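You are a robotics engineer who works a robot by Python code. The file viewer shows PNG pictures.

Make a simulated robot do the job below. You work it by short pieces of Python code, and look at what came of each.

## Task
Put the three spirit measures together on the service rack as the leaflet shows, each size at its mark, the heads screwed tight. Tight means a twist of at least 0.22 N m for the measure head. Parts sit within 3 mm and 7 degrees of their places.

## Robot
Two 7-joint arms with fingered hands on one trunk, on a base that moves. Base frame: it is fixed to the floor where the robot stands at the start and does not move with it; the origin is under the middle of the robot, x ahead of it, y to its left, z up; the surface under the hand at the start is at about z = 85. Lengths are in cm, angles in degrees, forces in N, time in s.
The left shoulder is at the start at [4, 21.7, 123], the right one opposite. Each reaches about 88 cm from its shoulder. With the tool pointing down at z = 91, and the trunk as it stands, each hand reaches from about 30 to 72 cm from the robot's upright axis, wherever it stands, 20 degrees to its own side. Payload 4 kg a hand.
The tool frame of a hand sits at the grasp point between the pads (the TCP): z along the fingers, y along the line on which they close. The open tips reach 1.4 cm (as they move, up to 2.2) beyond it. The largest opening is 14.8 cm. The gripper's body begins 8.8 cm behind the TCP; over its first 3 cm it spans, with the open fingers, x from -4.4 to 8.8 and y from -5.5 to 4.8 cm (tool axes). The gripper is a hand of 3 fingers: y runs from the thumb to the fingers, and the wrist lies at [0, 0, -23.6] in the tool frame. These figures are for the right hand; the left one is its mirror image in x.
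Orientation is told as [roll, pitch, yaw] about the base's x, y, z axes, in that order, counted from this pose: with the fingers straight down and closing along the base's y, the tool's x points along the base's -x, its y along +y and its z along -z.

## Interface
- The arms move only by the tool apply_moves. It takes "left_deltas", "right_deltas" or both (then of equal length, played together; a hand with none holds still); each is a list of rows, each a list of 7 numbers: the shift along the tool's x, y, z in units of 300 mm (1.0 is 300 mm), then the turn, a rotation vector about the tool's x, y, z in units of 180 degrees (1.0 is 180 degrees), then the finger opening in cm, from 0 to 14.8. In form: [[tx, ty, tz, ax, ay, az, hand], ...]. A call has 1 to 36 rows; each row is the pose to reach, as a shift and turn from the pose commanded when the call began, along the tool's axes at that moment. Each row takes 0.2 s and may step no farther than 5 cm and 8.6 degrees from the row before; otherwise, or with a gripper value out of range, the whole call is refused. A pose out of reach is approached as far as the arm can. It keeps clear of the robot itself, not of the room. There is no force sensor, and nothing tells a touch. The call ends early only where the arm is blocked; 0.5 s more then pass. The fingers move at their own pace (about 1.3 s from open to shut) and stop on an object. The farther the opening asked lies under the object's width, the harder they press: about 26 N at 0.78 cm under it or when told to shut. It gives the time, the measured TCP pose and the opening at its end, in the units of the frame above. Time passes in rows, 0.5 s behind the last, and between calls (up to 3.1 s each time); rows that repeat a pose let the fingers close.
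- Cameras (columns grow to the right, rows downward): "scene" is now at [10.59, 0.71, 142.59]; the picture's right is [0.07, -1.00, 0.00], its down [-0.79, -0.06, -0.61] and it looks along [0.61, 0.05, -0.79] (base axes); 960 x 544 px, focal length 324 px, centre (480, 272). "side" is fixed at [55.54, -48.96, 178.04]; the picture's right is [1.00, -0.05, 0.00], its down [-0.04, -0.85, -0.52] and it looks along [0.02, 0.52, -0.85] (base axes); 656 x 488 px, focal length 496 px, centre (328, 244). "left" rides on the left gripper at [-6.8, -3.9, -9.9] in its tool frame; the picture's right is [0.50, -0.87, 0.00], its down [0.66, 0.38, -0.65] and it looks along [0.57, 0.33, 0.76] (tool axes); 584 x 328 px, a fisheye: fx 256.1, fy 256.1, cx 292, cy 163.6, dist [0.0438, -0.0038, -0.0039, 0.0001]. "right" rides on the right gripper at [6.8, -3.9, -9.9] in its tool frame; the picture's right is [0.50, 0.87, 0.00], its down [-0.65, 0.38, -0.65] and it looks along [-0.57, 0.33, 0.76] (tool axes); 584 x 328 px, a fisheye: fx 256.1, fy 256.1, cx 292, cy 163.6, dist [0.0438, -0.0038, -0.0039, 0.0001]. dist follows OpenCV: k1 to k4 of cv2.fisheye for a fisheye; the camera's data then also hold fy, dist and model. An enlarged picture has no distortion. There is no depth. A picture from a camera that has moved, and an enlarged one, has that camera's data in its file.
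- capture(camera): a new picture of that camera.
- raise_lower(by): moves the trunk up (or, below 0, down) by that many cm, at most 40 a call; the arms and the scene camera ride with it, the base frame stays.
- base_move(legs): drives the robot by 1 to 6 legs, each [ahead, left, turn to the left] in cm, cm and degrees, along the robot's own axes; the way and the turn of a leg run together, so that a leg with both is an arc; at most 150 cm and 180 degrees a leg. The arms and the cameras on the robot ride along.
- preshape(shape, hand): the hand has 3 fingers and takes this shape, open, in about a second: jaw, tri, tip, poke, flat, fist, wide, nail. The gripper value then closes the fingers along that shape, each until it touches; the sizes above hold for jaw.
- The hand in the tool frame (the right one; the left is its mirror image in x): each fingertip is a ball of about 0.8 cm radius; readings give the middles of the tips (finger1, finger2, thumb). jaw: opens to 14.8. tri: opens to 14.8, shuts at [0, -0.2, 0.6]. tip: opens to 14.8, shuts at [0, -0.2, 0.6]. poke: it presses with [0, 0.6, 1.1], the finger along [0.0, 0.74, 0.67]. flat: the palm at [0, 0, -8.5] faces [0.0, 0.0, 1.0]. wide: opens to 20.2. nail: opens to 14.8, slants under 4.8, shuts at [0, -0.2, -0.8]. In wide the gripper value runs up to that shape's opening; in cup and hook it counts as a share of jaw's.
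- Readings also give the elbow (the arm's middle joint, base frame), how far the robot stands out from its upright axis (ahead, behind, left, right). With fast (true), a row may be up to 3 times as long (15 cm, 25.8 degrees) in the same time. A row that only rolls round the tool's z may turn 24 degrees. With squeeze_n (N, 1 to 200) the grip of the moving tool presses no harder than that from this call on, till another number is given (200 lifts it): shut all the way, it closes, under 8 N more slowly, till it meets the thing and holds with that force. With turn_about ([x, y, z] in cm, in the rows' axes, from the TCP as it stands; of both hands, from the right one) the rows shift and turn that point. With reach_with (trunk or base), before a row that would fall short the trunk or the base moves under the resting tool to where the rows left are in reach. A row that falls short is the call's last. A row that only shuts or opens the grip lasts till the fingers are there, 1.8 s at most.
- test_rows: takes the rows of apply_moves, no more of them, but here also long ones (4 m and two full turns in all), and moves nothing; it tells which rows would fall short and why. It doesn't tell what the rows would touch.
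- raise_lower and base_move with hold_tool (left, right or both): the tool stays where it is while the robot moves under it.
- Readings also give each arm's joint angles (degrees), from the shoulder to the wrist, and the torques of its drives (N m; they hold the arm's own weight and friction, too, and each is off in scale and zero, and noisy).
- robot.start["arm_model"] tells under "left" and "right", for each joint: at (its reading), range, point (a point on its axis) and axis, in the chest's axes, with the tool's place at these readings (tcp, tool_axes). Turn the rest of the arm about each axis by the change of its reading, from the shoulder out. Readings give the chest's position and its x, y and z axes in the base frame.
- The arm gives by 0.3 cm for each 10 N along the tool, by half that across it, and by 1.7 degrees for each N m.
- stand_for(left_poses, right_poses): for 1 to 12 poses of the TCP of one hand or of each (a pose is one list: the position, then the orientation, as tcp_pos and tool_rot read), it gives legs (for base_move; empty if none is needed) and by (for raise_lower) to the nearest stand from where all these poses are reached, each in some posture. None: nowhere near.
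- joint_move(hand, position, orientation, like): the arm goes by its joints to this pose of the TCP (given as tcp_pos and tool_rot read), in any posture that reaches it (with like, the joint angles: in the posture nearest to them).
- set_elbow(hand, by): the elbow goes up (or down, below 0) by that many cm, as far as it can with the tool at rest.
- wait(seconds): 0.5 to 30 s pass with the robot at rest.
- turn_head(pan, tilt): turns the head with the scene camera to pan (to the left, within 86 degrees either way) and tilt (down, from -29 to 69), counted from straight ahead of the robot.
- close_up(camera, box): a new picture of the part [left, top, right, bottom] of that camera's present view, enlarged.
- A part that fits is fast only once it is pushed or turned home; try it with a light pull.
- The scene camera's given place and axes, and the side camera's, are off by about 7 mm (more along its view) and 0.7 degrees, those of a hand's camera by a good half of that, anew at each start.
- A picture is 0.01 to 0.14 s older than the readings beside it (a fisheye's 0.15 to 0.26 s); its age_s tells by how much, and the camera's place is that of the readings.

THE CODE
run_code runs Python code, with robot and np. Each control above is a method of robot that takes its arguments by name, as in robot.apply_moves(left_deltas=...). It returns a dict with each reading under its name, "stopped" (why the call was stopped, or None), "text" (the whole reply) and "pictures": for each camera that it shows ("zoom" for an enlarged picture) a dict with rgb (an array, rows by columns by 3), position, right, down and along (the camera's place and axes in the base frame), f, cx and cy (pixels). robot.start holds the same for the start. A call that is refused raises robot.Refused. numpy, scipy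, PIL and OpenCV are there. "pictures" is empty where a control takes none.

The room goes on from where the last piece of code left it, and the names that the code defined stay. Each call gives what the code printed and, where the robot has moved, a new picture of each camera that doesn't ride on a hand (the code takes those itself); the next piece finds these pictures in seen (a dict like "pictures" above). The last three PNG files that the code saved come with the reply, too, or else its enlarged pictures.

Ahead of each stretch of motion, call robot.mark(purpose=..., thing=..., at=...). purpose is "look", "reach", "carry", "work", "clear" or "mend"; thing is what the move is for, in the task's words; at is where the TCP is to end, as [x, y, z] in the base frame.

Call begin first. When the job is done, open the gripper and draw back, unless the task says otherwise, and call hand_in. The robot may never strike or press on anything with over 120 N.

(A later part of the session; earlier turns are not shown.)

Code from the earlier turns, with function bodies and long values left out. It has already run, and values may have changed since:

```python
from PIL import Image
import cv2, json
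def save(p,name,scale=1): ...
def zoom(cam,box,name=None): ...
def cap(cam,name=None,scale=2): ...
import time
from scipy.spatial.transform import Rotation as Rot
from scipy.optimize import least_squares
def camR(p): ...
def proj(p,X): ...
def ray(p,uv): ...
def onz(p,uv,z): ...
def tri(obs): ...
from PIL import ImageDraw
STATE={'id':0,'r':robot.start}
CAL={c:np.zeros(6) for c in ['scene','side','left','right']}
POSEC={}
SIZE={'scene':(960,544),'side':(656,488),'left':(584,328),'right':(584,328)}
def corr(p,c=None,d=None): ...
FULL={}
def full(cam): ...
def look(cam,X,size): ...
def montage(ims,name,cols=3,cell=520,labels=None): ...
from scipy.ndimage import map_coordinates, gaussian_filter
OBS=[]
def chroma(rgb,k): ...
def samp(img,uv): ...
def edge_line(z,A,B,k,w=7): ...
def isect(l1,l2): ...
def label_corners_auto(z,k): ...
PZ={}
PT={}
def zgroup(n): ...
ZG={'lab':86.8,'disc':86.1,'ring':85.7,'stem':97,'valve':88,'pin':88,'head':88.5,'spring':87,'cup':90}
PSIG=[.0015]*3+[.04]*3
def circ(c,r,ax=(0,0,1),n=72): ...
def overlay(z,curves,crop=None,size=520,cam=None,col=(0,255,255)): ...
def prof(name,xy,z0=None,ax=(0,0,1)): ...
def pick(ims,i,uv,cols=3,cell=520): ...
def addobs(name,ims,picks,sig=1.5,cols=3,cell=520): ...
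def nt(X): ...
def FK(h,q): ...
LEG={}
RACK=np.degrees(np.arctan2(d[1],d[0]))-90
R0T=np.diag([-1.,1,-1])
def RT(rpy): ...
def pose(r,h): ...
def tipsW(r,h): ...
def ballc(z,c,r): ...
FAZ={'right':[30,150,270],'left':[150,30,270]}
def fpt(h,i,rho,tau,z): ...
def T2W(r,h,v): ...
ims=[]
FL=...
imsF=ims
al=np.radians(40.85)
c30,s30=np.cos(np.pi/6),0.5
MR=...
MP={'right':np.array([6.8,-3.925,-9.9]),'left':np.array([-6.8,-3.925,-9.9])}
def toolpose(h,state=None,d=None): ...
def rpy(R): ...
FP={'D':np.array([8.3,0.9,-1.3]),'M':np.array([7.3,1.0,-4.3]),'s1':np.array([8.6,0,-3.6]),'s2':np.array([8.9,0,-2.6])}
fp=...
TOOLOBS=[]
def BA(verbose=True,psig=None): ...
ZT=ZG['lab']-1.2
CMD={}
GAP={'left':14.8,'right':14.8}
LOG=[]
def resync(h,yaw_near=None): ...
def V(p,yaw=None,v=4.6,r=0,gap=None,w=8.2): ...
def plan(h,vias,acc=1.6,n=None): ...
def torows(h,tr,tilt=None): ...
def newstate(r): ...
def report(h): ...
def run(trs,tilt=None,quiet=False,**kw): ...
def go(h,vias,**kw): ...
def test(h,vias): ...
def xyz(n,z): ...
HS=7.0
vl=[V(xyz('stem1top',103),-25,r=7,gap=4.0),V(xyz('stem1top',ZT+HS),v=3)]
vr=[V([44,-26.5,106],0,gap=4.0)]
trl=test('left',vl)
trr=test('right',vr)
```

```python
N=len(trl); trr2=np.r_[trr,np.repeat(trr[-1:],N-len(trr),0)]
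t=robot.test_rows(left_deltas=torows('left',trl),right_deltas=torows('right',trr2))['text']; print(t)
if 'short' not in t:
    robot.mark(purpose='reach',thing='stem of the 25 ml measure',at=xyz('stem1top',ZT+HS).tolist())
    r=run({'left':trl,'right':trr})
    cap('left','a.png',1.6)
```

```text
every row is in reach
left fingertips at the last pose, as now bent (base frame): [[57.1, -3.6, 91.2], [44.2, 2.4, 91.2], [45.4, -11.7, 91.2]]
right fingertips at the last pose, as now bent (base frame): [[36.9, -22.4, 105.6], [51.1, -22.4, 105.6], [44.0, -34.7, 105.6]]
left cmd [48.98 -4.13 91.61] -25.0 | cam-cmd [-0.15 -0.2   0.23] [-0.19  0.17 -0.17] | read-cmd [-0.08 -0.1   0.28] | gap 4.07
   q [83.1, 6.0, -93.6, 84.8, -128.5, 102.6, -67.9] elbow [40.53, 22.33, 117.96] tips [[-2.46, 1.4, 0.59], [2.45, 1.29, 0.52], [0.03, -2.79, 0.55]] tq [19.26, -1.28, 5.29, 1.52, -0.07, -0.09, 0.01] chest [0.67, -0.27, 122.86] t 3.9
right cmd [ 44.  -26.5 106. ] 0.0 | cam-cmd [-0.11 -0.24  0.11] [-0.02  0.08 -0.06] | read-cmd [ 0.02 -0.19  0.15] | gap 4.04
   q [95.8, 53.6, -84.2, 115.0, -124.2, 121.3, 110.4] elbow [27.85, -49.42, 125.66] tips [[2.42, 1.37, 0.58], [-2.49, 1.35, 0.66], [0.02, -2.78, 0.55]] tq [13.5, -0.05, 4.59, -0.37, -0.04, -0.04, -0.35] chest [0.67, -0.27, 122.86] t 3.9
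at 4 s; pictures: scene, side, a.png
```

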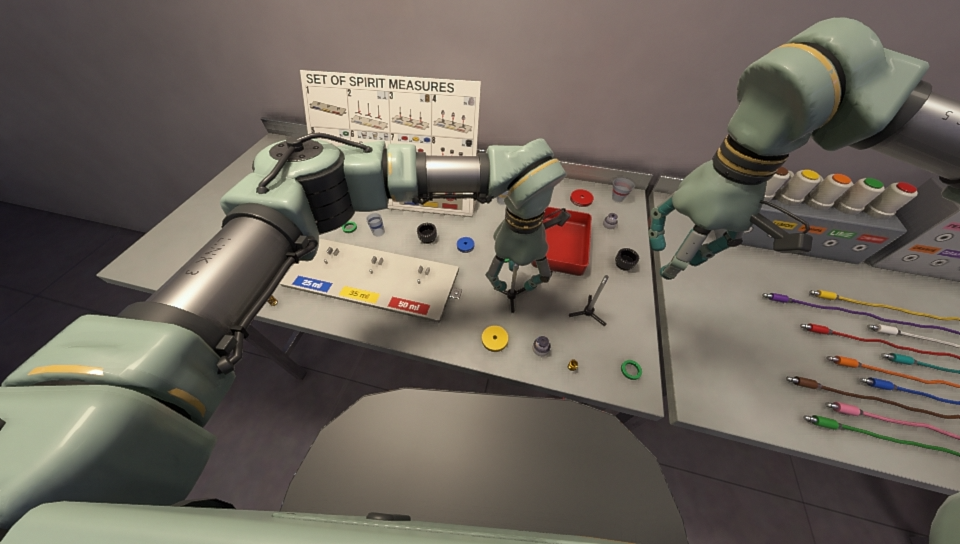

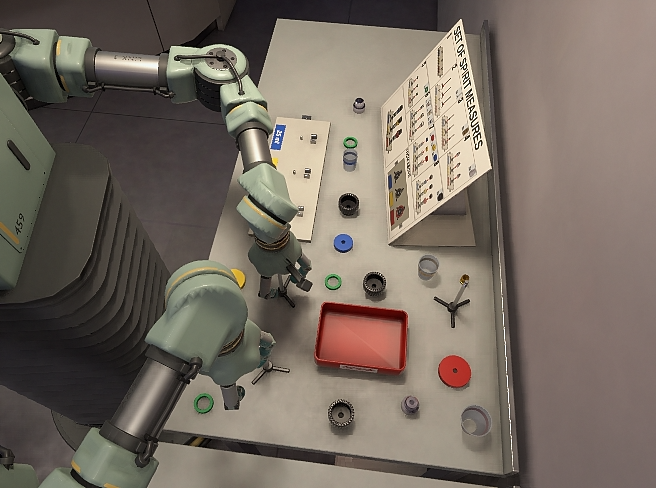

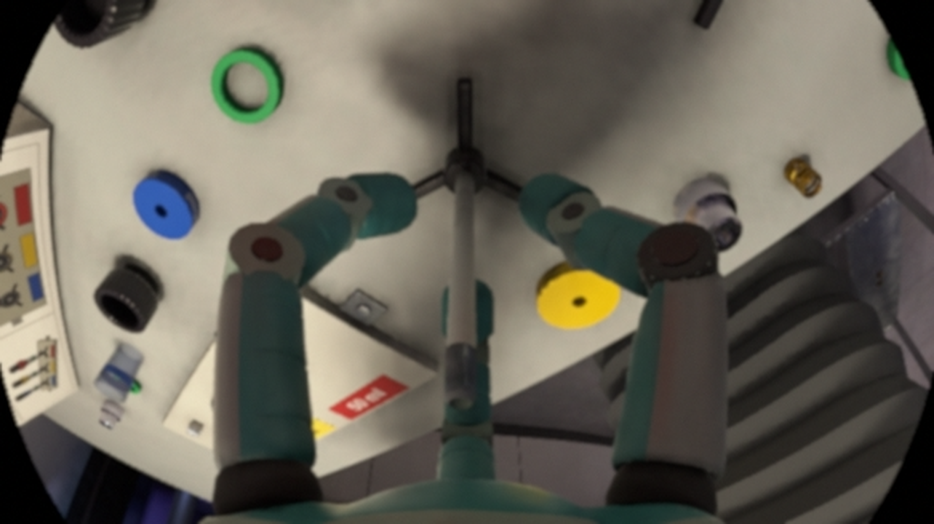

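```python
def grads(z,s):
    key='g%g'%s
    f=z['rgb'].astype(np.float32)
    return gaussian_filter(f,(s,s,0),order=(0,1,0)),gaussian_filter(f,(s,s,0),order=(1,0,0))
def samp3(img,uv):
    sh=uv.shape[:-1]; m=(uv.reshape(-1,2)-0.5).astype(np.float32); n=len(m); pad=(-n)%1000; m=np.r_[m,np.zeros((pad,2),np.float32)].reshape(-1,1000,2)
    return cv2.remap(img,m[...,0],m[...,1],cv2.INTER_LINEAR,borderMode=cv2.BORDER_CONSTANT).reshape(-1,img.shape[2])[:n].reshape(*sh,img.shape[2])
def curve_un(p,C,closed=True):
    U=proj(p,C); T=(np.roll(U,-1,0)-np.roll(U,1,0)) if closed else np.gradient(U,axis=0); T/=np.linalg.norm(T,axis=1)[:,None]
    return U,np.c_[-T[:,1],T[:,0]]
def coarse(z,U,Nn,rng,s=2.0,sat=8):
    gx,gy=grads(z,s); st=max(1,rng/18); g=np.arange(-rng,rng+.1,st); D=np.stack(np.meshgrid(g,g),-1).reshape(-1,2)
    Q=U[None]+D[:,None]; m=np.linalg.norm(samp3(gx,Q)*Nn[None,:,:1]+samp3(gy,Q)*Nn[None,:,1:],axis=-1)
    sc=np.tanh(m/sat).mean(1); i=sc.argmax(); return D[i],sc[i]
def edges(z,U,Nn,w,s=1.2):
    gx,gy=grads(z,s); t=np.arange(-w,w+.01,.25); Q=U[:,None]+t[None,:,None]*Nn[:,None]
    m=np.linalg.norm(samp3(gx,Q)*Nn[:,None,:1]+samp3(gy,Q)*Nn[:,None,1:],axis=-1)
    i=(m*np.exp(-0.5*(t/(1.2*w))**2)).argmax(1); ok=(i>0)&(i<len(t)-1); i=np.clip(i,1,len(t)-2); k=np.arange(len(U))
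    a,b,c=m[k,i-1],m[k,i],m[k,i+1]; off=t[i]+0.25*np.clip(0.5*(a-c)/(a-2*b+c-1e-9),-1,1)
    return off,b,ok&(b>1.5)
def fit_circles(z,cen,circles,rng_cm=0.4,ax=(0,0,1),p=None):
    """circles: list of (r,dz). returns uv of cen, quality"""
    p=corr(z) if p is None else p; cen=np.asarray(cen,float); pxcm=p['f']/((cen-p['position'])@camR(p)[2]); ax=np.asarray(ax,float)
    Us,Ns,Is=[],[],[]
    for j,(r,dz) in enumerate(circles):
        U,Nn=curve_un(p,circ(cen+ax*dz,r,ax,60)); c=U.mean(0); Nn*=np.sign(((U-c)*Nn).sum(1))[:,None]; Us.append(U); Ns.append(Nn); Is+= [j]*60
    U,Nn,Is=np.concatenate(Us),np.concatenate(Ns),np.array(Is)
    d,sc=coarse(z,U,Nn,rng_cm*pxcm,s=max(1.5,0.03*pxcm)); x=np.r_[d,np.zeros(len(circles))]
    A=np.c_[Nn,np.eye(len(circles))[Is]]
    for w in (max(3,.08*pxcm),max(2,.04*pxcm)):
        off,b,ok=edges(z,U+x[:2]+Nn*x[2+Is][:,None],Nn,w,s=max(1.0,0.012*pxcm))
        if ok.sum()<20: return None
        s=least_squares(lambda y:np.r_[A[ok]@y-off[ok],0.1*y],np.zeros(len(x)),loss='cauchy',f_scale=max(.5,.01*pxcm)); x=x+s.x
        e=A@s.x-off; inl=ok&(np.abs(e)<max(1.2,.025*pxcm))
    return dict(uv=proj(p,cen)+x[:2],d=x[:2]/pxcm,inl=inl.mean(),dr=x[2:]/pxcm,pxcm=pxcm,sc=sc,pts=(U+x[:2]+Nn*x[2+Is][:,None])[inl])
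def fit_label(z,k,rng_cm=0.5):
    p=corr(z); W=np.array([PT['lab%s%s'%(k,s)] for s in ['00','01','11','10']]); pxcm=p['f']/((W.mean(0)-p['position'])@camR(p)[2])
    UN=[curve_un(p,np.linspace(W[i],W[(i+1)%4],20),False) for i in range(4)]
    d,sc=coarse(z,np.concatenate([u for u,n in UN]),np.concatenate([n for u,n in UN]),rng_cm*pxcm,sat=15)
    if sc<0.4: return {}
    U=proj(p,W)+d; L=[edge_line(z,U[i],U[(i+1)%4],k) for i in range(4)]; out={}
    for i,s in enumerate(['00','01','11','10']):
        if L[i-1] is not None and L[i] is not None:
            c=isect(L[i-1],L[i])
            if np.linalg.norm(c-U[i])<6: out['lab'+k+s]=c
    return out
LAND={'discY':[(.45,0),(2.47,0)],'discB':[(.45,0),(2.1,0)],'discR':[(.45,0),(3.0,0)],'ringM':[(1.72,0),(1.25,0)],'ringL':[(1.72,0),(1.25,0)],'ringR':[(1.72,0),(1.25,0)],
'valveF':[(.44,0),(.97,0)],'valveB':[(.44,0),(.97,0)],'valveL':[(.44,0),(.97,0)]}
def inview(cam,X,m=4):
    p=corr(full(cam)); q=(X-p['position'])@camR(p).T; u=proj(p,X); W,H=SIZE[cam]
    return q[2]>0.35*np.linalg.norm(q) and m<u[0]<W-m and m<u[1]<H-m
def measure(cams=('scene','left','right'),verbose=True,maxd=200):
    new=[]
    for cam in cams:
        txt=[]; cp=full(cam)['position']
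        for k in 'BYR':
            X=(PT['lab%s00'%k]+PT['lab%s11'%k])/2
            if not inview(cam,X,1) or np.linalg.norm(X-cp)>maxd: continue
            z=look(cam,X,11); f=fit_label(z,k)
            for n,c in f.items(): new.append((n,z,c,0.6))
            if f: txt.append('lab%s:%d'%(k,len(f)))
        for n,cs in LAND.items():
            if not inview(cam,PT[n]) or np.linalg.norm(PT[n]-cp)>maxd: continue
            z=look(cam,PT[n],cs[-1][0]*2+3 if n[0]!='r' else 6); f=fit_circles(z,PT[n],cs)
            if f and f['inl']>0.7 and np.abs(f['dr']).max()<0.12:
                new.append((n,z,f['uv'],max(0.7,.015*f['pxcm']))); txt.append('%s%s'%(n,np.round(f['dr'],2)) if verbose==2 else n)
        if verbose: print(cam,' '.join(txt))
    OBS.extend(new); return new
t0=time.time(); new=measure(('scene','side','left','right'),verbose=2); print(time.time()-t0); e=BA(); print(time.time()-t0, ZG)
```

```text
scene labB:4 labY:4 labR:4 discY[0.01 0.02] discB[0.01 0.03] discR[-0.02  0.02] ringL[ 0.02 -0.04] ringR[ 0.03 -0.05] valveF[0.02 0.03] valveB[0.02 0.03]
side labB:4 discB[ 0.01 -0.01] discR[ 0.01 -0.  ] ringM[0.   0.01] ringL[ 0.03 -0.04] ringR[0.01 0.01] valveB[0.02 0.03] valveL[0.02 0.03]
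left labR:4 discY[0. 0.] discB[-0.04  0.01] ringM[-0.    0.01] valveF[0.02 0.02] valveL[0.01 0.  ]
right labB:4 labY:4 labR:4 discY[0.01 0.  ] discR[0.   0.02] ringM[ 0.03 -0.04] valveF[0.02 0.03] valveB[0.02 0.03]
42.66558814048767
rms 0.5685726162843613 n 184 cost 72.92694793419247
scene [-0.25  0.16  0.01] [ 0.56 -0.19  0.23] sd [0.07 0.07 0.07] [0.05 0.14 0.18]
side [-0.07  0.38  0.18] [ 0.12  0.04 -0.32] sd [0.03 0.05 0.04] [0.08 0.12 0.21]
left [ 0.17 -0.66 -0.11] [ 0.1  -0.25 -0.96] sd [0.06 0.06 0.05] [0.02 0.15 0.17]
right [ 0.02 -0.04 -0.13] [ 0.34 -0.4  -0.16] sd [0.06 0.06 0.05] [0.02 0.15 0.17]
   ('left', 0) [-0.04  0.03  0.08] [0.07 0.07 0.  ]
   ('left', 1) [ 0.02 -0.07 -0.11] [-0.01 -0.05 -0.01]
   ('right', 0) [ 0.   -0.06  0.05] [0.03 0.06 0.06]
   ('right', 1) [0.04 0.05 0.03] [ 0.01 -0.01  0.  ]
   ('scene', 0) [-0.01 -0.01  0.01] [ 0.02 -0.01 -0.  ]
   ('scene', 1) [ 0.01  0.02 -0.01] [-0.02  0.01  0.  ]
  worst ringM right 0 [0.95 2.94] 2.6
  worst ringR side 0 [-2.49 -1.93] 2.4
  worst ringM left 1 [ 1.83 -1.43] 2.2
  worst headR scene 0 [ 0.59 -6.11] 2.2
pinB [53.97 37.41 87.12] [0.05 0.06 0.23]
pinR [50.1  15.73 87.12] [0.04 0.04 0.23]
pinY [52.04 26.57 87.12] [0.05 0.05 0.23]
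stem1top [48.94 -4.07 97.18] [0.03 0.03 0.23]
stem2top [ 46.08 -19.72  97.18] [0.03 0.03 0.23]
stem3top [83.48 -9.47 97.18] [0.06 0.05 0.23]
43.26009202003479 {'lab': np.float64(86.00720805708019), 'disc': np.float64(85.90317174053426), 'ring': np.float64(85.54545173171745), 'stem': np.float64(97.1841817789462), 'valve': np.float64(88.0254408905989), 'pin': np.float64(87.11819690171222), 'head': np.float64(87.92689709487512), 'spring': np.float64(86.75141733276313), 'cup': np.float64(89.5590233436159)}
at 4 s; pictures: 210_zoom.png, 211_zoom.png, 212_zoom.png
```

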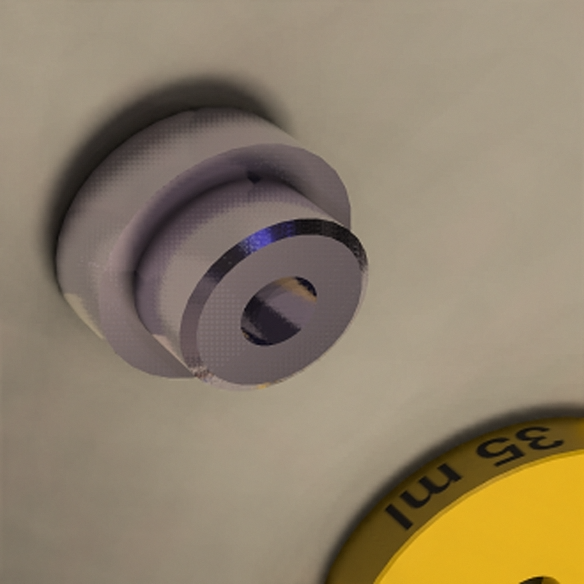

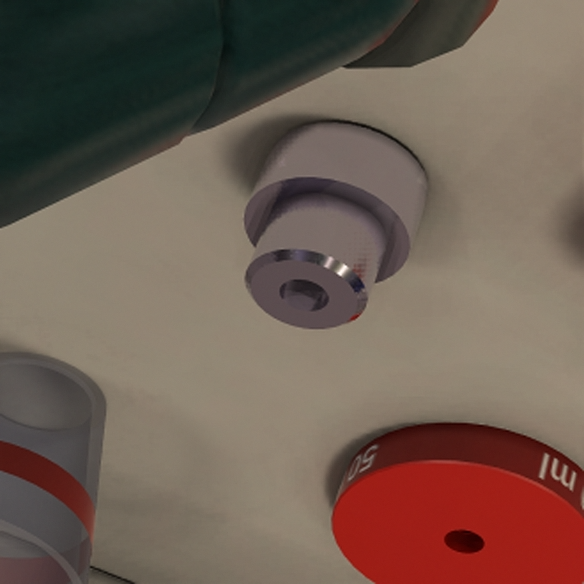

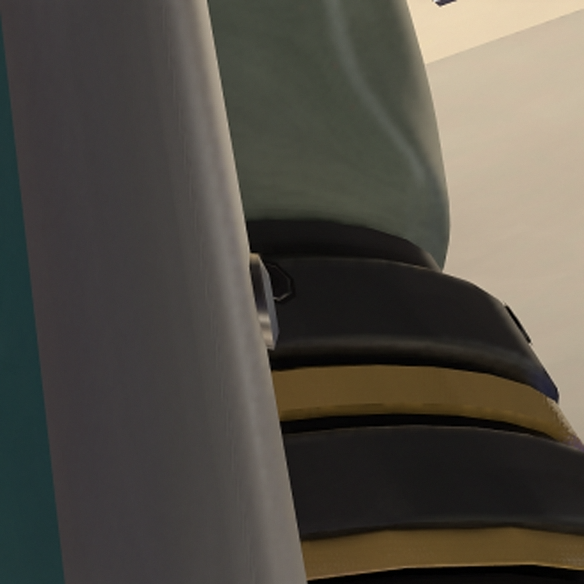

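```python
import copy
for ps in ([.0001]*3+[.003]*3,[.0007]*3+[.02]*3,[.0015]*3+[.04]*3):
    e=BA(False,psig=ps); SGs=np.array([o[3] for o in OBS+TOOLOBS]); en=np.linalg.norm(e,axis=1)/SGs
    print(ps[0],ps[3],'rms',np.sqrt((en**2).mean()/2),'lab z',ZG['lab'],PT['pinB'],PT['stem1top'],toolpose('left')[0])
def fit_rod(z,A,B,r=0.4,rng_cm=0.4,n=40):
    """silhouette edges of a rod from A to B; returns list of (side, uv) edge points"""
    p=corr(z); A=np.asarray(A,float); B=np.asarray(B,float); P=np.linspace(A,B,n); ax=(B-A)/np.linalg.norm(B-A)
    v=P-p['position']; v=v-np.outer(v@ax,ax); d=np.linalg.norm(v,axis=1)[:,None]; v/=d; s=np.cross(ax,v)
    E=[P+sg*s*r*np.sqrt(1-(r/d)**2)-v*r*r/d for sg in (1,-1)]
    pxcm=p['f']/((P.mean(0)-p['position'])@camR(p)[2]); UN=[curve_un(p,e,False) for e in E]
    U=np.concatenate([u for u,_ in UN]); Nn=np.concatenate([m for _,m in UN]); H,W=z['rgb'].shape[:2]
    vis=(U[:,0]>3)&(U[:,0]<W-3)&(U[:,1]>3)&(U[:,1]<H-3); tt=np.tile(np.linspace(-1,1,n),2); sd=np.r_[np.ones(n),-np.ones(n)]
    sc=np.tile(p['f']/((P-p['position'])@camR(p)[2]),2)
    if vis.sum()<12: return None
    U,Nn,tt,sd,sc=U[vis],Nn[vis],tt[vis],sd[vis],sc[vis]
    gx,gy=grads(z,max(1.5,.025*pxcm)); g=np.arange(-rng_cm,rng_cm+.001,.02); best=(-1,0,0)
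    for b in np.arange(-.2,.201,.025):
        Q=U[None]+((g[:,None]+b*tt[None])*sc[None])[...,None]*Nn[None]
        m=np.tanh(np.linalg.norm(samp3(gx,Q)*Nn[None,:,:1]+samp3(gy,Q)*Nn[None,:,1:],axis=-1)/4).mean(1); i=m.argmax()
        if m[i]>best[0]: best=(m[i],g[i],b)
    x=np.array([best[1],best[2],0.]); M=np.c_[np.ones(len(U)),tt,sd]*sc[:,None]
    for w in (max(3,.07*pxcm),max(2,.04*pxcm)):
        off,b,ok=edges(z,U+Nn*(M@x)[:,None],Nn,w,s=max(1,.012*pxcm))
        if ok.sum()<10: return None
        s_=least_squares(lambda y:np.r_[M[ok]@y-off[ok],y*3],np.zeros(3),loss='cauchy',f_scale=max(.5,.01*pxcm)); x+=s_.x
        e=M@s_.x-off; inl=ok&(np.abs(e)<max(1.2,.025*pxcm))
    Uc,Nc=curve_un(p,P,False); scc=p['f']/((P-p['position'])@camR(p)[2]); t0,t1=tt[inl].min(),tt[inl].max(); idx=[int(round((t+1)/2*(n-1))) for t in (t0,t1)]
    ends=[Uc[i]+Nc[i]*(x[0]+x[1]*np.linspace(-1,1,n)[i])*scc[i] for i in idx]
    return dict(ends=ends,at=[P[i] for i in idx],x=x,inl=inl.mean(),pts=(U+Nn*(M@x)[:,None])[inl],z=z,both=min((inl&(sd>0)).sum(),(inl&(sd<0)).sum()))
def mark_pts(im,pts,col=(255,0,255)):
    x0,y0,s,z=im.info['map']; dr=ImageDraw.Draw(im)
    for u in (np.atleast_2d(pts)-[x0,y0])*s: dr.rectangle([u[0]-0.6,u[1]-0.6,u[0]+0.5,u[1]+0.5],fill=col)
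    return im
ZT=ZG['lab']-1.2
p,R=toolpose('left'); print('tool',p,rpy(R),'stem in tool',R.T@(xyz('stem1top',p[2])-p))
ims=[]
for X,sz in [(xyz('stem1top',ZT+1.5),7),(xyz('stem1top',ZT+9),8)]:
    z=look('left',X,sz); ims.append(overlay(z,prof('stem',X),crop=(X,sz)))
montage(ims,'a.png',cols=2,cell=500)
```

```text
0.0001 0.003 rms 1.265459019428438 lab z 86.16963076724791 [53.93 37.45 87.28] [48.92 -4.08 97.31] [48.84 -4.33 91.83]
0.0007 0.02 rms 0.6051228399142309 lab z 86.01756300636266 [53.99 37.41 87.13] [48.94 -4.08 97.19] [48.88 -4.35 91.81]
0.0015 0.04 rms 0.5685724810344323 lab z 86.00794764277539 [53.97 37.41 87.12] [48.94 -4.07 97.18] [48.89 -4.35 91.81]
tool [48.89 -4.35 91.81] [ -0.09   0.09 -25.14] stem in tool [ 0.07  0.28 -0.  ]
at 4 s; pictures: a.png
```

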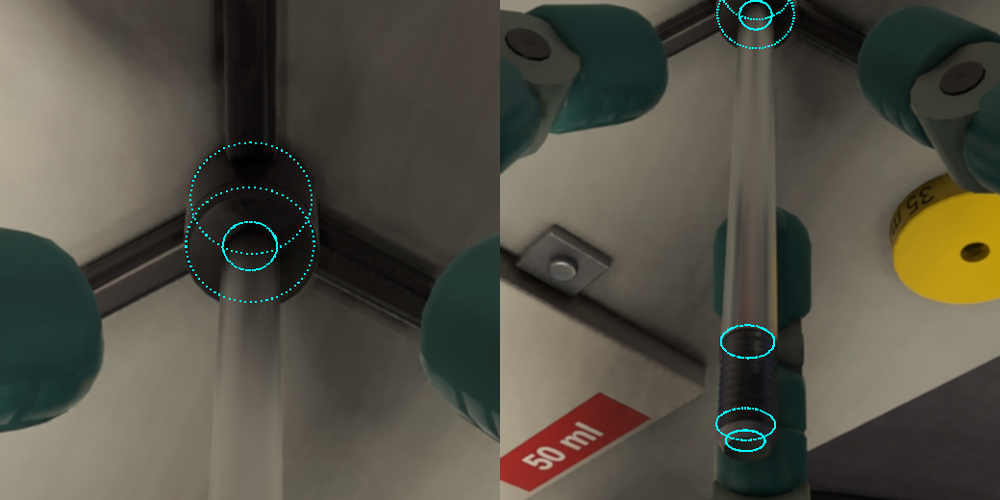

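```python
PSIG=[.0012]*3+[.035]*3
def sync(h):
    p,R=toolpose(h); CMD[h]['p']=p.copy(); return p
def grip(h,gap,n=1): 
    return np.array([[*CMD[h]['p'],CMD[h]['yaw'],gap]]*n)
def chain(h,*parts):
    """parts: lists of vias, or a number (only the grip)"""
    keep=(copy.deepcopy(CMD[h]),GAP[h]); out=[]
    for q in parts:
        t=grip(h,q) if np.isscalar(q) else (grip(h,GAP[h],q[1]) if q[0]=='hold' else plan(h,q))
        out.append(t); CMD[h]['p']=t[-1,:3].copy(); CMD[h]['yaw']=t[-1,3]; GAP[h]=t[-1,4]
    CMD[h],GAP[h]=keep; return np.concatenate(out)
def done():
    Image.new('RGB',(8,8)).save('z.png')
sync('left'); zg=CMD['left']['p'][2]; HG=zg-ZT; print('TCP over foot',HG)
robot.mark(purpose='reach',thing='stem of the 25 ml measure',at=xyz('stem1top',zg).tolist())
r=run({'left':chain('left',[V(xyz('stem1top',zg))],0.0)},squeeze_n=15)
cap('left','a.png',1.6)
```

```text
TCP over foot 6.998273612715025
left cmd [48.94 -4.07 91.81] -25.0 | cam-cmd [0.06 0.13 0.1 ] [-0.08  0.16 -0.23] | read-cmd [ 0.02  0.12 -0.04] | gap 0.33
   q [83.2, 6.4, -93.7, 85.0, -128.4, 102.6, -68.1] elbow [40.29, 22.68, 118.44] tips [[-0.9, 0.51, 0.56], [0.79, 0.52, 0.59], [0.05, -0.87, 0.5]] tq [19.5, -0.94, 5.72, 2.13, 0.02, -0.22, -0.03] chest [0.68, -0.29, 122.84] t 6.2
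at 6 s; pictures: scene, side, a.png
```

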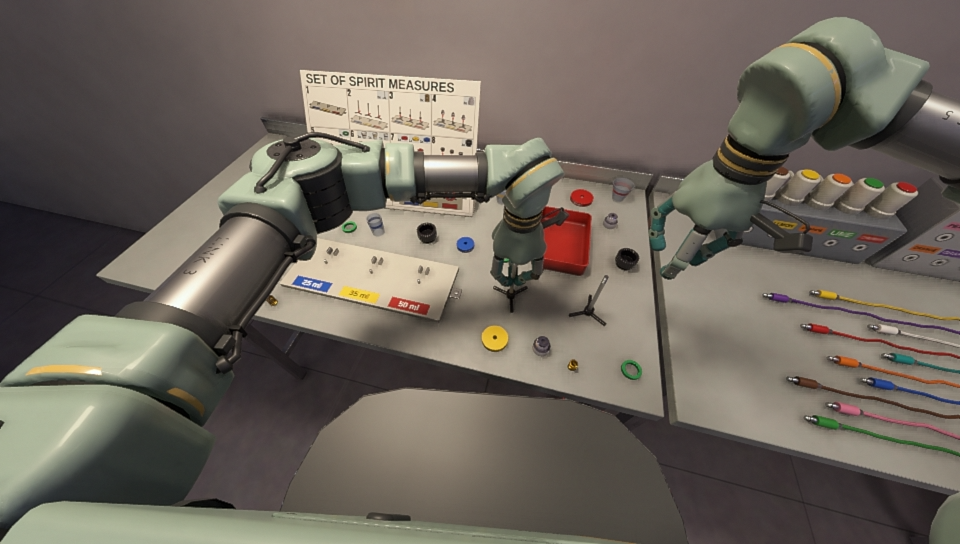

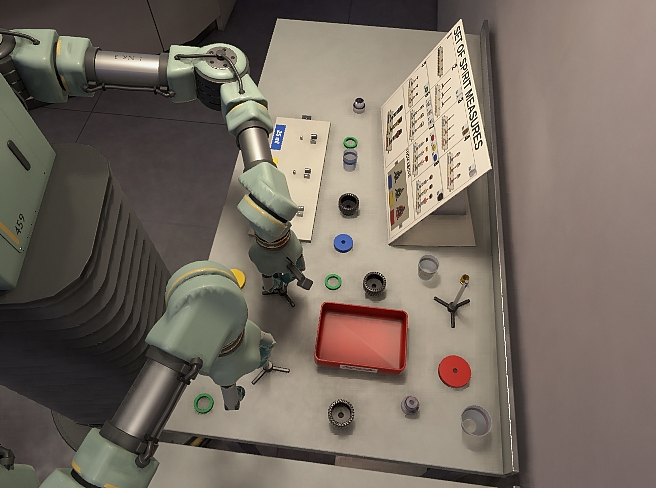

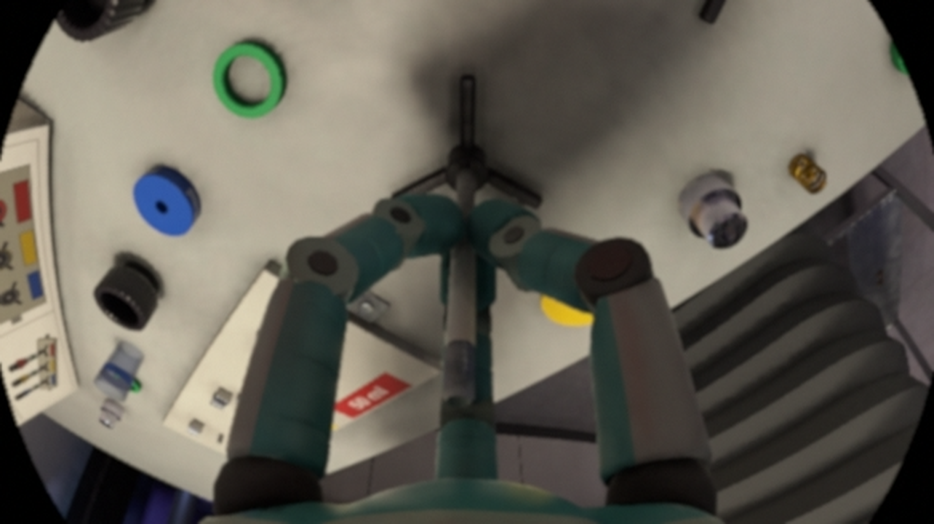

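```python
p0=sync('left'); HG=p0[2]-ZT
yawB=-25+((RACK-LEG['stem1top'])%120); print(HG,yawB)
tgt=xyz('pinB',ZG['pin']+1.0+HG)
robot.mark(purpose='carry',thing='stem of the 25 ml measure',at=tgt.tolist())
r=go('left',[V(p0+[0,0,6],r=4,v=3),V(tgt+[0,0,2.5],yawB,r=4),V(tgt,v=2)])
cap('left','a.png',1.6)
```

```text
7.0953923066901865 20.111657357625475
left cmd [53.97 37.41 95.21] 20.1 | cam-cmd [-0.1   0.07 -0.17] [-0.12 -0.14 -0.02] | read-cmd [-0.19 -0.   -0.02] | gap 0.34
   q [87.4, 53.5, -93.1, 84.9, -122.9, 101.8, -70.0] elbow [28.21, 49.31, 121.4] tips [[-0.9, 0.51, 0.56], [0.79, 0.52, 0.59], [0.05, -0.87, 0.5]] tq [17.29, -0.86, 5.72, 1.5, -0.09, -0.19, 0.08] chest [0.6, 0.02, 122.82] t 10.3
at 10 s; pictures: scene, side, a.png
```

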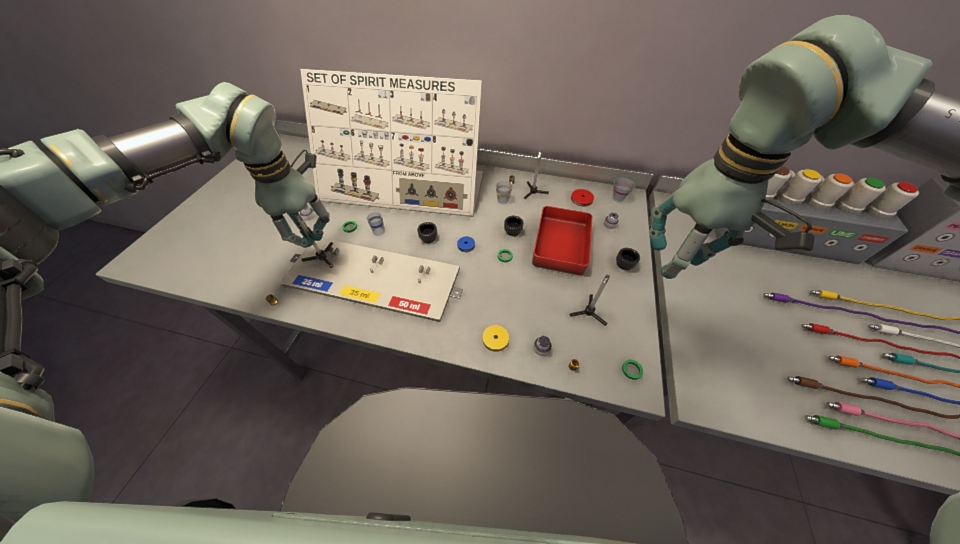

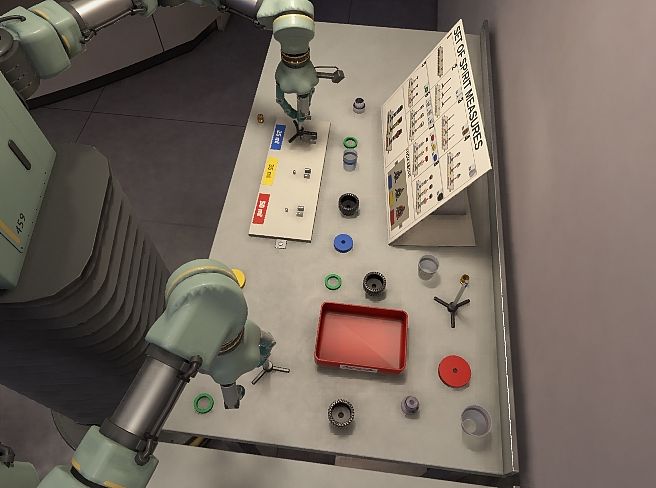

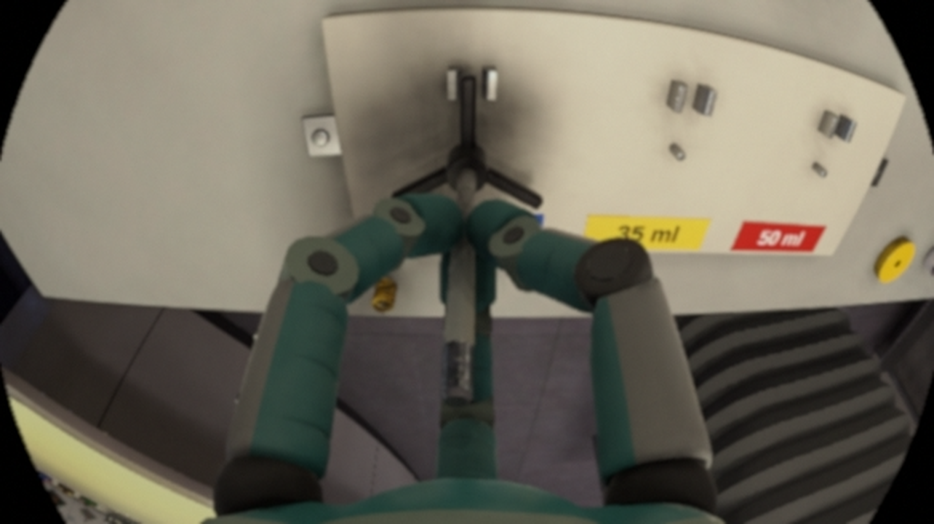

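```python
def stem_model(foot,az,ax=(0,0,1),n=12):
    ax=np.asarray(ax,float); ax=ax/np.linalg.norm(ax); foot=np.asarray(foot,float)
    cur=[circ(foot+ax*h,r,ax,48) for r,h in [(.28,12.35),(.4,12.2),(.4,1.4),(.9,1.4),(.9,0)]]
    for k in range(3):
        a=np.radians(az+120*k); u=np.array([np.cos(a),np.sin(a),0]); u-=ax*(u@ax); w=np.cross(ax,u)
        for s in (-1,1):
            cur.append(np.linspace(foot+u*.9+w*s*.35+ax*.6,foot+u*4.2+w*s*.35+ax*.6,n)); cur.append(np.linspace(foot+u*.9+w*s*.35+ax*.1,foot+u*4.2+w*s*.35+ax*.1,n))
    return cur
def pin_model(k): return [circ(PT['pin'+k],.17,n=24),circ(xyz('pin'+k,ZG['lab']),.3,n=24)]
def axis_from_rods(fits,z0,z1,prior=None):
    """line through (x0,y0,z0),(x1,y1,z1) from rod fits"""
    def res(x):
        A=np.r_[x[:2],z0]; B=np.r_[x[2:],z1]; e=[]
        for f in fits:
            p=corr(f['z'])
            for uv in f['ends']:
                d=ray(p,uv); n=np.cross(d,B-A); n/=np.linalg.norm(n); e.append((p['position']-A)@n)
        return np.r_[e,0.02*(x[:2]-x[2:])]
    x0=np.r_[fits[0]['at'][0][:2],fits[0]['at'][0][:2]]; s=least_squares(res,x0)
    return np.r_[s.x[:2],z0],np.r_[s.x[2:],z1],s.fun[:-2]
new=measure(('scene','left')); e=BA(False); ZT=ZG['lab']-1.2
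p,R=toolpose('left'); foot=p+R[:,2]*HG; print('tool',p,rpy(R),'foot',foot,'pin',PT['pinB'])
ims=[]; fits=[]; hub=[]
for cam in ['scene','side','left']:
    X=foot+[0,0,1]; z=look(cam,X,9); f=fit_rod(z,foot+[0,0,1.9],foot+[0,0,4.6]); c=fit_circles(z,foot+[0,0,1.4],[(.88,0)],0.25)
    im=overlay(z,stem_model(foot,RACK)+pin_model('B'),crop=(X,7),size=600)
    if f: mark_pts(im,f['pts']); fits.append(f); print(cam,f['x'],f['inl'])
    if c: mark_pts(im,c['pts'],(255,255,0)); hub.append((corr(z),c['uv'])); print(c['d'],c['inl'],c['dr'])
    ims.append(im)
print(axis_from_rods(fits,foot[2],foot[2]+4.6)); print(tri(hub))
montage(ims,'a.png',cell=600)
```

```text
scene labB:4 labY:4 labR:4 discY discB discR ringM ringL ringR valveF valveB
left labY:4 labR:4 discY
tool [53.83 37.52 95.04] [-0.08 -0.11 20.08] foot [53.85 37.51 87.94] pin [53.99 37.35 87.17]
scene [-0.05 -0.01  0.01] 0.9625
[-0.16 -0.18] 0.7 [-0.]
side [-0.07  0.03  0.  ] 0.7375
[-0.09 -0.25] 0.7 [-0.01]
left [ 0.09 -0.11  0.  ] 0.475
[-0.12  0.27] 0.7666666666666667 [0.01]
(array([53.83, 37.74, 87.94]), array([53.79, 37.52, 92.54]), array([ 0.09, -0.01, -0.06,  0.01,  0.07, -0.01]))
(array([53.78, 37.59, 89.65]), [0.05701362927449645, 0.0263071299180746, 0.0729782258406151])
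at 10 s; pictures: a.png
```

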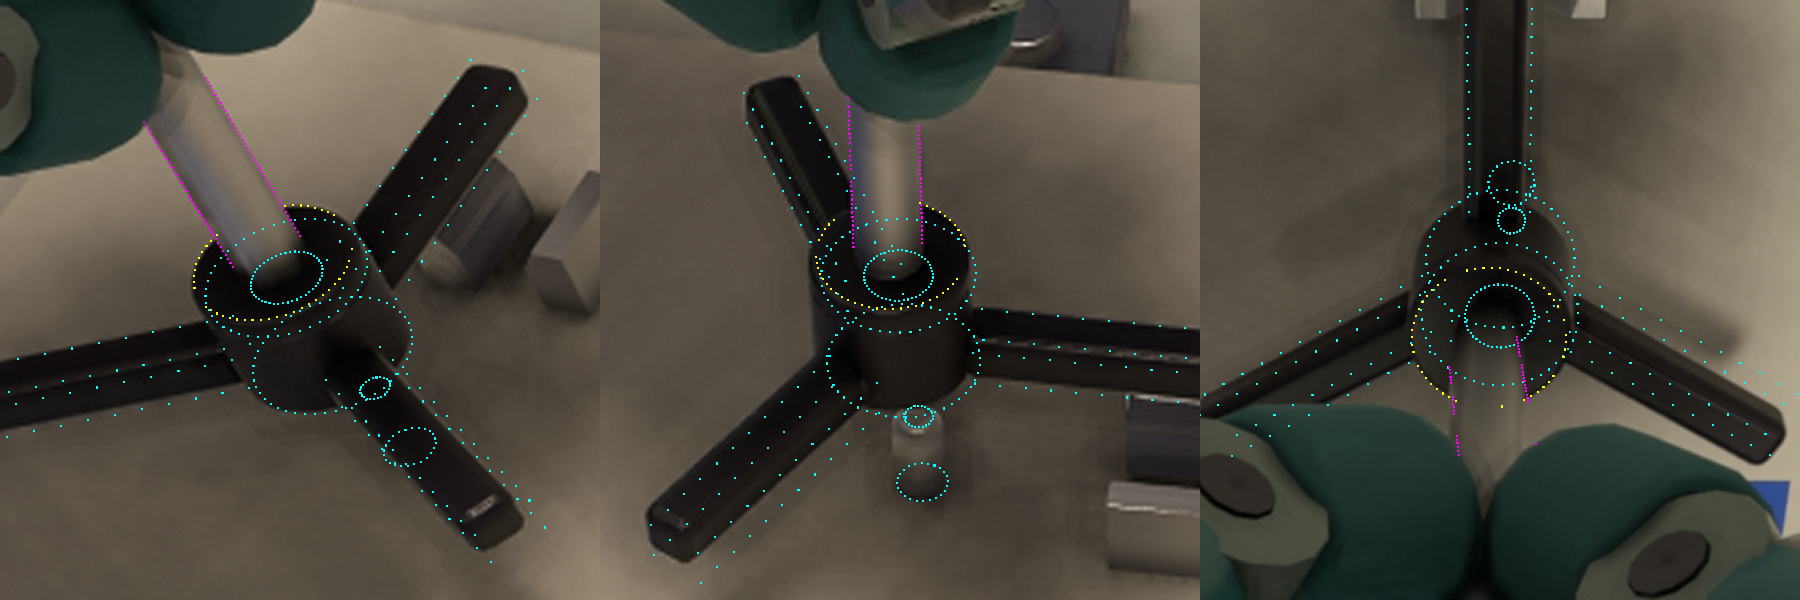

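```python
from scipy.spatial import ConvexHull
def rev(*rz,n=40):
    t=np.linspace(0,2*np.pi,n,endpoint=False); return np.concatenate([np.c_[r*np.cos(t),r*np.sin(t),np.full(n,z)] for r,z in rz])
def leg(az,w=.35,z0=.0,z1=.7,c=.12,L=4.2):
    P=[]
    for x,k in [(.5,0),(L-c,0),(L,c)]:
        for y,z in [(w-c,z0),(w,z0+c),(w,z1-c),(w-c,z1)]:
            zz=z+(k if z<(z0+z1)/2 else -k)*(1 if z in(z0,z1) else 0); yy=y-(k if y==w else 0)
            P+= [(x,yy,zz),(x,-yy,zz)]
    return Rot.from_euler('z',az,degrees=True).apply(np.array(P))
def stem_pieces(w=.35,z0=0.,z1=.7,L=4.2,hr=.9,hh=1.4):
    return dict(p=[rev((hr-.06,0),(hr,.06),(hr,hh-.06),(hr-.06,hh)),rev((.4,hh),(.4,12.2),(.28,12.35))]+[leg(120*k,w,z0,z1,.12,L) for k in range(3)],c=[])
def poseR(x): return Rot.from_rotvec(np.radians([x[3],x[4],0])).as_matrix()@Rot.from_euler('z',x[5],degrees=True).as_matrix()
def sil(model,x,p,step=0.12):
    R=poseR(x); out=[]; Hs=[]
    Us=[proj(p,P@R.T+x[:3]) for P in model['p']]; Hs=[ConvexHull(U) for U in Us]
    pxcm=p['f']/((x[:3]-p['position'])@camR(p)[2])
    for i,(P,U,H) in enumerate(zip(model['p'],Us,Hs)):
        v=H.vertices; Q=[];Nn=[]
        for a,b in zip(v,np.roll(v,-1)):
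            d=U[b]-U[a]; l=np.linalg.norm(d); k=int(l/(step*pxcm)+0.7)
            if k==0: continue
            for t in (np.arange(k)+.5)/k: Q.append(P[a]+(P[b]-P[a])*t); Nn.append([d[1]/l,-d[0]/l])
        Q=np.array(Q); Nn=np.array(Nn); u=proj(p,Q@R.T+x[:3]); keep=np.ones(len(Q),bool)
        for j,H2 in enumerate(Hs):
            if j!=i: keep&=(u@H2.equations[:,:2].T+H2.equations[:,2]).max(1)>0.08*pxcm
        if i not in model.get('hide',[]): out.append((Q[keep],Nn[keep]))
    for r,h in model['c']:
        C=rev((r,h),n=int(max(24,6.28*r/step))); U,Nn=curve_un(p,C@R.T+x[:3]); out.append((C,Nn))
    return np.concatenate([o[0] for o in out]),np.concatenate([o[1] for o in out])
def teal(z):
    if 'teal' not in z:
        f=gaussian_filter(z['rgb'].astype(np.float32),(1.5,1.5,0)); r,g,b=f[...,0],f[...,1],f[...,2]
        m=((g-r)>0.12*g+2)&(b>0.8*g)&(b<1.25*g); z['teal']=cv2.dilate(m.astype(np.uint8),np.ones((9,9),np.uint8))
    return z['teal']
def track(model,x0,shots,free=(0,1,2,3,4,5),widths=(.3,.15,.08,.05),prior=(.5,.5,.5,5,5,10),zr=None,cams=None):
    x=np.array(x0,float); x0=x.copy(); free=list(free); prior=np.array(prior,float); cams=[corr(z) for z in shots] if cams is None else cams
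    for w in widths:
      for rep in range(2):
        data=[]
        for z,p in zip(shots,cams):
            Q,Nn=sil(model,x,p); X=Q@poseR(x).T+x[:3]; U=proj(p,X); sc=p['f']/((X-p['position'])@camR(p)[2]); H,W=z['rgb'].shape[:2]
            ok=(U[:,0]>4)&(U[:,0]<W-4)&(U[:,1]>4)&(U[:,1]<H-4)
            if zr is not None: ok&=(Q[:,2]>=zr[0])&(Q[:,2]<=zr[1])
            Q,Nn,U,sc=Q[ok],Nn[ok],U[ok],sc[ok]
            if len(Q)<5: continue
            pxcm=np.median(sc); off,b,ok=edges(z,U,Nn,max(2,w*pxcm),s=max(1,.012*pxcm,.12*w*pxcm))
            E=U+Nn*off[:,None]; Ei=np.clip(E.astype(int),0,[W-1,H-1]); ok&=teal(z)[Ei[:,1],Ei[:,0]]==0
            data.append((p,Q[ok],Nn[ok],E[ok],sc[ok],z,len(Q)))
        def res(y,pr=True):
            xx=x.copy(); xx[free]=y; R=poseR(xx)
            e=np.concatenate([((proj(p,Q@R.T+xx[:3])-E)*Nn).sum(1)/sc for p,Q,Nn,E,sc,_,_ in data])
            return np.r_[e,(0.03*(xx-x0)/prior)[free]] if pr else e
        s=least_squares(res,x[free],loss='cauchy',f_scale=max(.015,w/4)); x[free]=s.x
    e=res(x[free],False); k=0; info=[]
    for p,Q,Nn,E,sc,z,n in data:
        ee=e[k:k+len(Q)]; k+=len(Q); inl=np.abs(ee)<.035; info.append(dict(z=z,pts=E[inl],n=int(inl.sum()),of=n,bias=ee[inl].mean() if inl.any() else 0,rms=ee[inl].std() if inl.any() else 0))
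    sd=np.sqrt(np.diag(np.linalg.inv(s.jac.T@s.jac)))*0.05
    return x,info,sd
def show(model,x,info,crop,size=500,extra=[]):
    ims=[]
    for f in info:
        z=f['z']; Q,Nn=sil(model,x,corr(z),0.2)
        im=overlay(z,[Q@poseR(x).T+x[:3]]+extra,crop=crop,size=size); mark_pts(im,f['pts']); ims.append(im)
    return ims
def pinfo(x,info,sd): print('fit',x,'sd',sd.round(3),[(f['z']['cam'],f['n'],f['of'],round(f['bias'],3),round(f['rms'],3)) for f in info])
sh=[i.info['map'][3] for i in ims]
for kw in [dict(),dict(w=.33,z0=.1,z1=.75),dict(w=.33,z0=.1,z1=.75,hh=1.5),dict(w=.33,z0=0,z1=.65,hh=1.4)]:
    m=stem_pieces(**kw); x,info,sd=track(m,[53.8,37.55,88.15,0,0,RACK],sh); print(kw); pinfo(x,info,sd)
STEM=stem_pieces(); x,info,sd=track(STEM,[53.8,37.55,88.15,0,0,RACK],sh)
montage(show(STEM,x,info,(x[:3]+[0,0,1],9),600,pin_model('B')),'a.png',cell=600)
```

```text
{}
fit [ 53.78  37.59  88.01  -0.76   1.93 -10.49] sd [0.01 0.01 0.01 0.3  0.22 0.15] [('scene', 158, 261, np.float64(0.009), np.float64(0.017)), ('side', 124, 233, np.float64(0.006), np.float64(0.017)), ('left', 131, 272, np.float64(0.007), np.float64(0.016))]
{'w': 0.33, 'z0': 0.1, 'z1': 0.75}
fit [ 53.8   37.59  87.94  -0.97   1.99 -10.43] sd [0.01 0.01 0.01 0.21 0.21 0.12] [('scene', 170, 262, np.float64(-0.006), np.float64(0.015)), ('side', 141, 235, np.float64(-0.007), np.float64(0.017)), ('left', 125, 271, np.float64(0.0), np.float64(0.013))]
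{'w': 0.33, 'z0': 0.1, 'z1': 0.75, 'hh': 1.5}
fit [ 53.79  37.59  87.94  -0.98   1.99 -10.43] sd [0.01 0.01 0.01 0.21 0.19 0.12] [('scene', 165, 261, np.float64(-0.005), np.float64(0.014)), ('side', 140, 234, np.float64(-0.007), np.float64(0.016)), ('left', 127, 269, np.float64(0.0), np.float64(0.013))]
{'w': 0.33, 'z0': 0, 'z1': 0.65, 'hh': 1.4}
fit [ 53.8   37.59  88.04  -0.98   1.94 -10.44] sd [0.01 0.01 0.01 0.21 0.19 0.12] [('scene', 164, 261, np.float64(-0.007), np.float64(0.014)), ('side', 131, 235, np.float64(-0.008), np.float64(0.016)), ('left', 123, 267, np.float64(-0.001), np.float64(0.013))]
at 10 s; pictures: a.png
```

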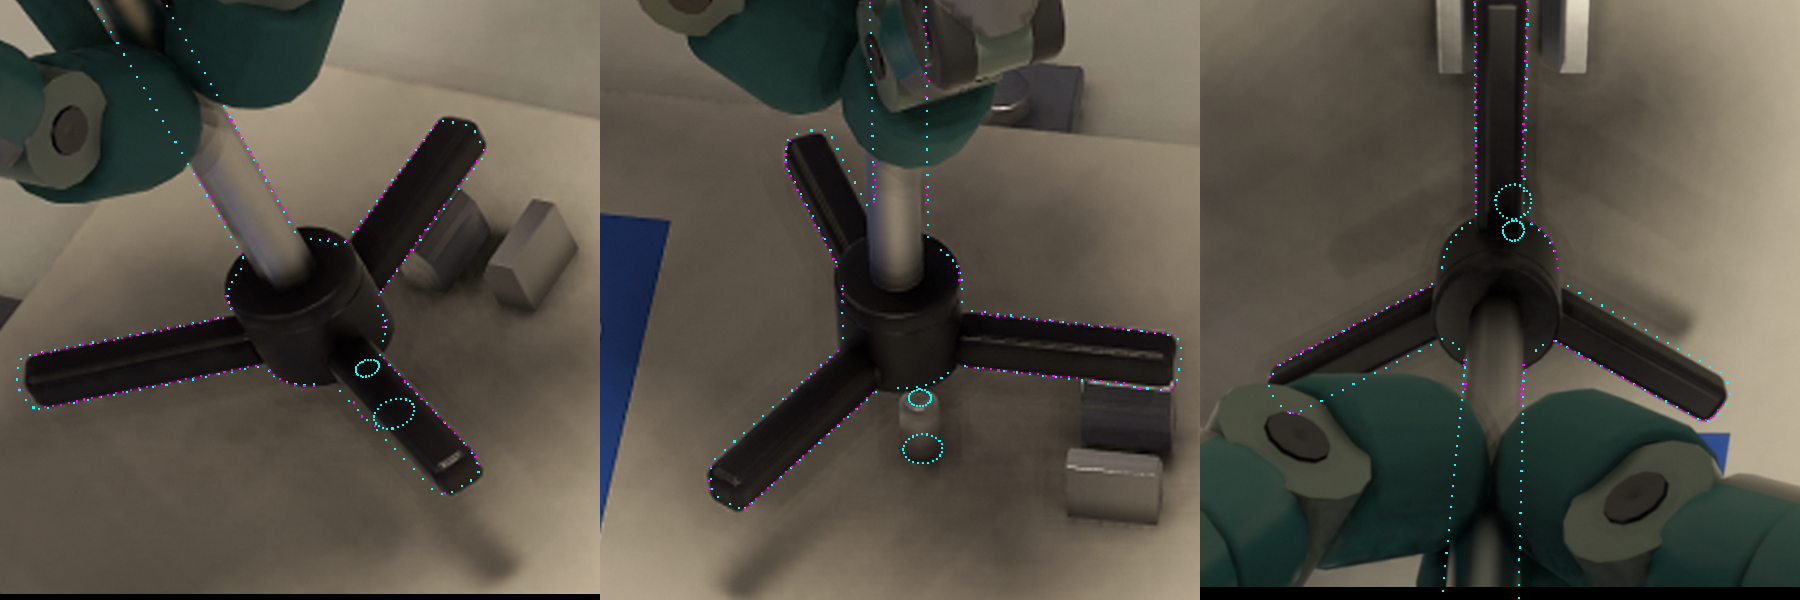

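```python
sh2=[PZ[c,'stem2topfoot'] for c in ['scene','side','right']]+[PZ[c,'stem2top'] for c in ['scene','side','right']]
x2=np.r_[PT['stem2top'][:2],ZT,0,0,LEG['stem2top']]
import itertools
def score(kw):
    m=stem_pieces(**kw); x,info,sd=track(m,x2,sh2[:3],free=(0,1,5),widths=(.06,)); return sum(f['n'] for f in info)/sum(f['of'] for f in info)-5*np.mean([abs(f['bias'])+f['rms'] for f in info])
best=dict(w=.33,z0=0.05,z1=.7,L=4.15,hr=.9,hh=1.5); bs=score(best)
for it in range(2):
    for k,st in [('w',.02),('z0',.05),('z1',.05),('L',.05),('hr',.02),('hh',.05)]:
        for d in (-2,-1,1,2):
            kw=dict(best); kw[k]=round(best[k]+d*st,3); s=score(kw)
            if s>bs: bs=s; cand=kw; best=kw
print(best,bs,'stem height',ZG['stem']-ZT)
STEM=stem_pieces(**best)
x,info,sd=track(STEM,x2,sh2); pinfo(x,info,sd); print(x2)
ims=show(STEM,x,info[:3],(x[:3]+[0,0,1],9),500)
zt=look('left',foot+[0,0,10],6); zt2=look('scene',foot+[0,0,10],6); zt3=look('side',foot+[0,0,10],6)
x,info,sd=track(STEM,[53.8,37.58,88.0,0,0,RACK],sh+[zt,zt2,zt3]); pinfo(x,info,sd)
ims+=show(STEM,x,info[:3],(x[:3]+[0,0,1],9),500,pin_model('B'))+show(STEM,x,info[3:],(x[:3]+[0,0,10],6),500)
montage(ims,'a.png',cell=500)
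```

```text
{'w': 0.33, 'z0': 0.0, 'z1': 0.65, 'L': 4.2, 'hr': 0.84, 'hh': 1.8} 0.825458133242006 stem height 12.358266728373124
fit [ 46.11 -19.75  84.86   0.09   0.07 106.44] sd [0.01 0.   0.01 0.04 0.05 0.07] [('scene', 250, 272, np.float64(0.0), np.float64(0.013)), ('side', 190, 203, np.float64(-0.002), np.float64(0.01)), ('right', 277, 312, np.float64(0.002), np.float64(0.016)), ('scene', 133, 134, np.float64(0.003), np.float64(0.011)), ('side', 80, 90, np.float64(0.002), np.float64(0.011)), ('right', 209, 242, np.float64(0.002), np.float64(0.015))]
[ 46.07 -19.71  84.86   0.     0.   106.96]
fit [ 53.76  37.63  87.99   0.02   0.5  -11.04] sd [0.01 0.01 0.01 0.09 0.08 0.11] [('scene', 142, 270, np.float64(-0.005), np.float64(0.017)), ('side', 137, 232, np.float64(-0.007), np.float64(0.013)), ('left', 167, 269, np.float64(-0.003), np.float64(0.013)), ('left', 45, 149, np.float64(-0.008), np.float64(0.015)), ('scene', 22, 125, np.float64(-0.009), np.float64(0.023)), ('side', 41, 112, np.float64(-0.006), np.float64(0.013))]
at 10 s; pictures: a.png
```

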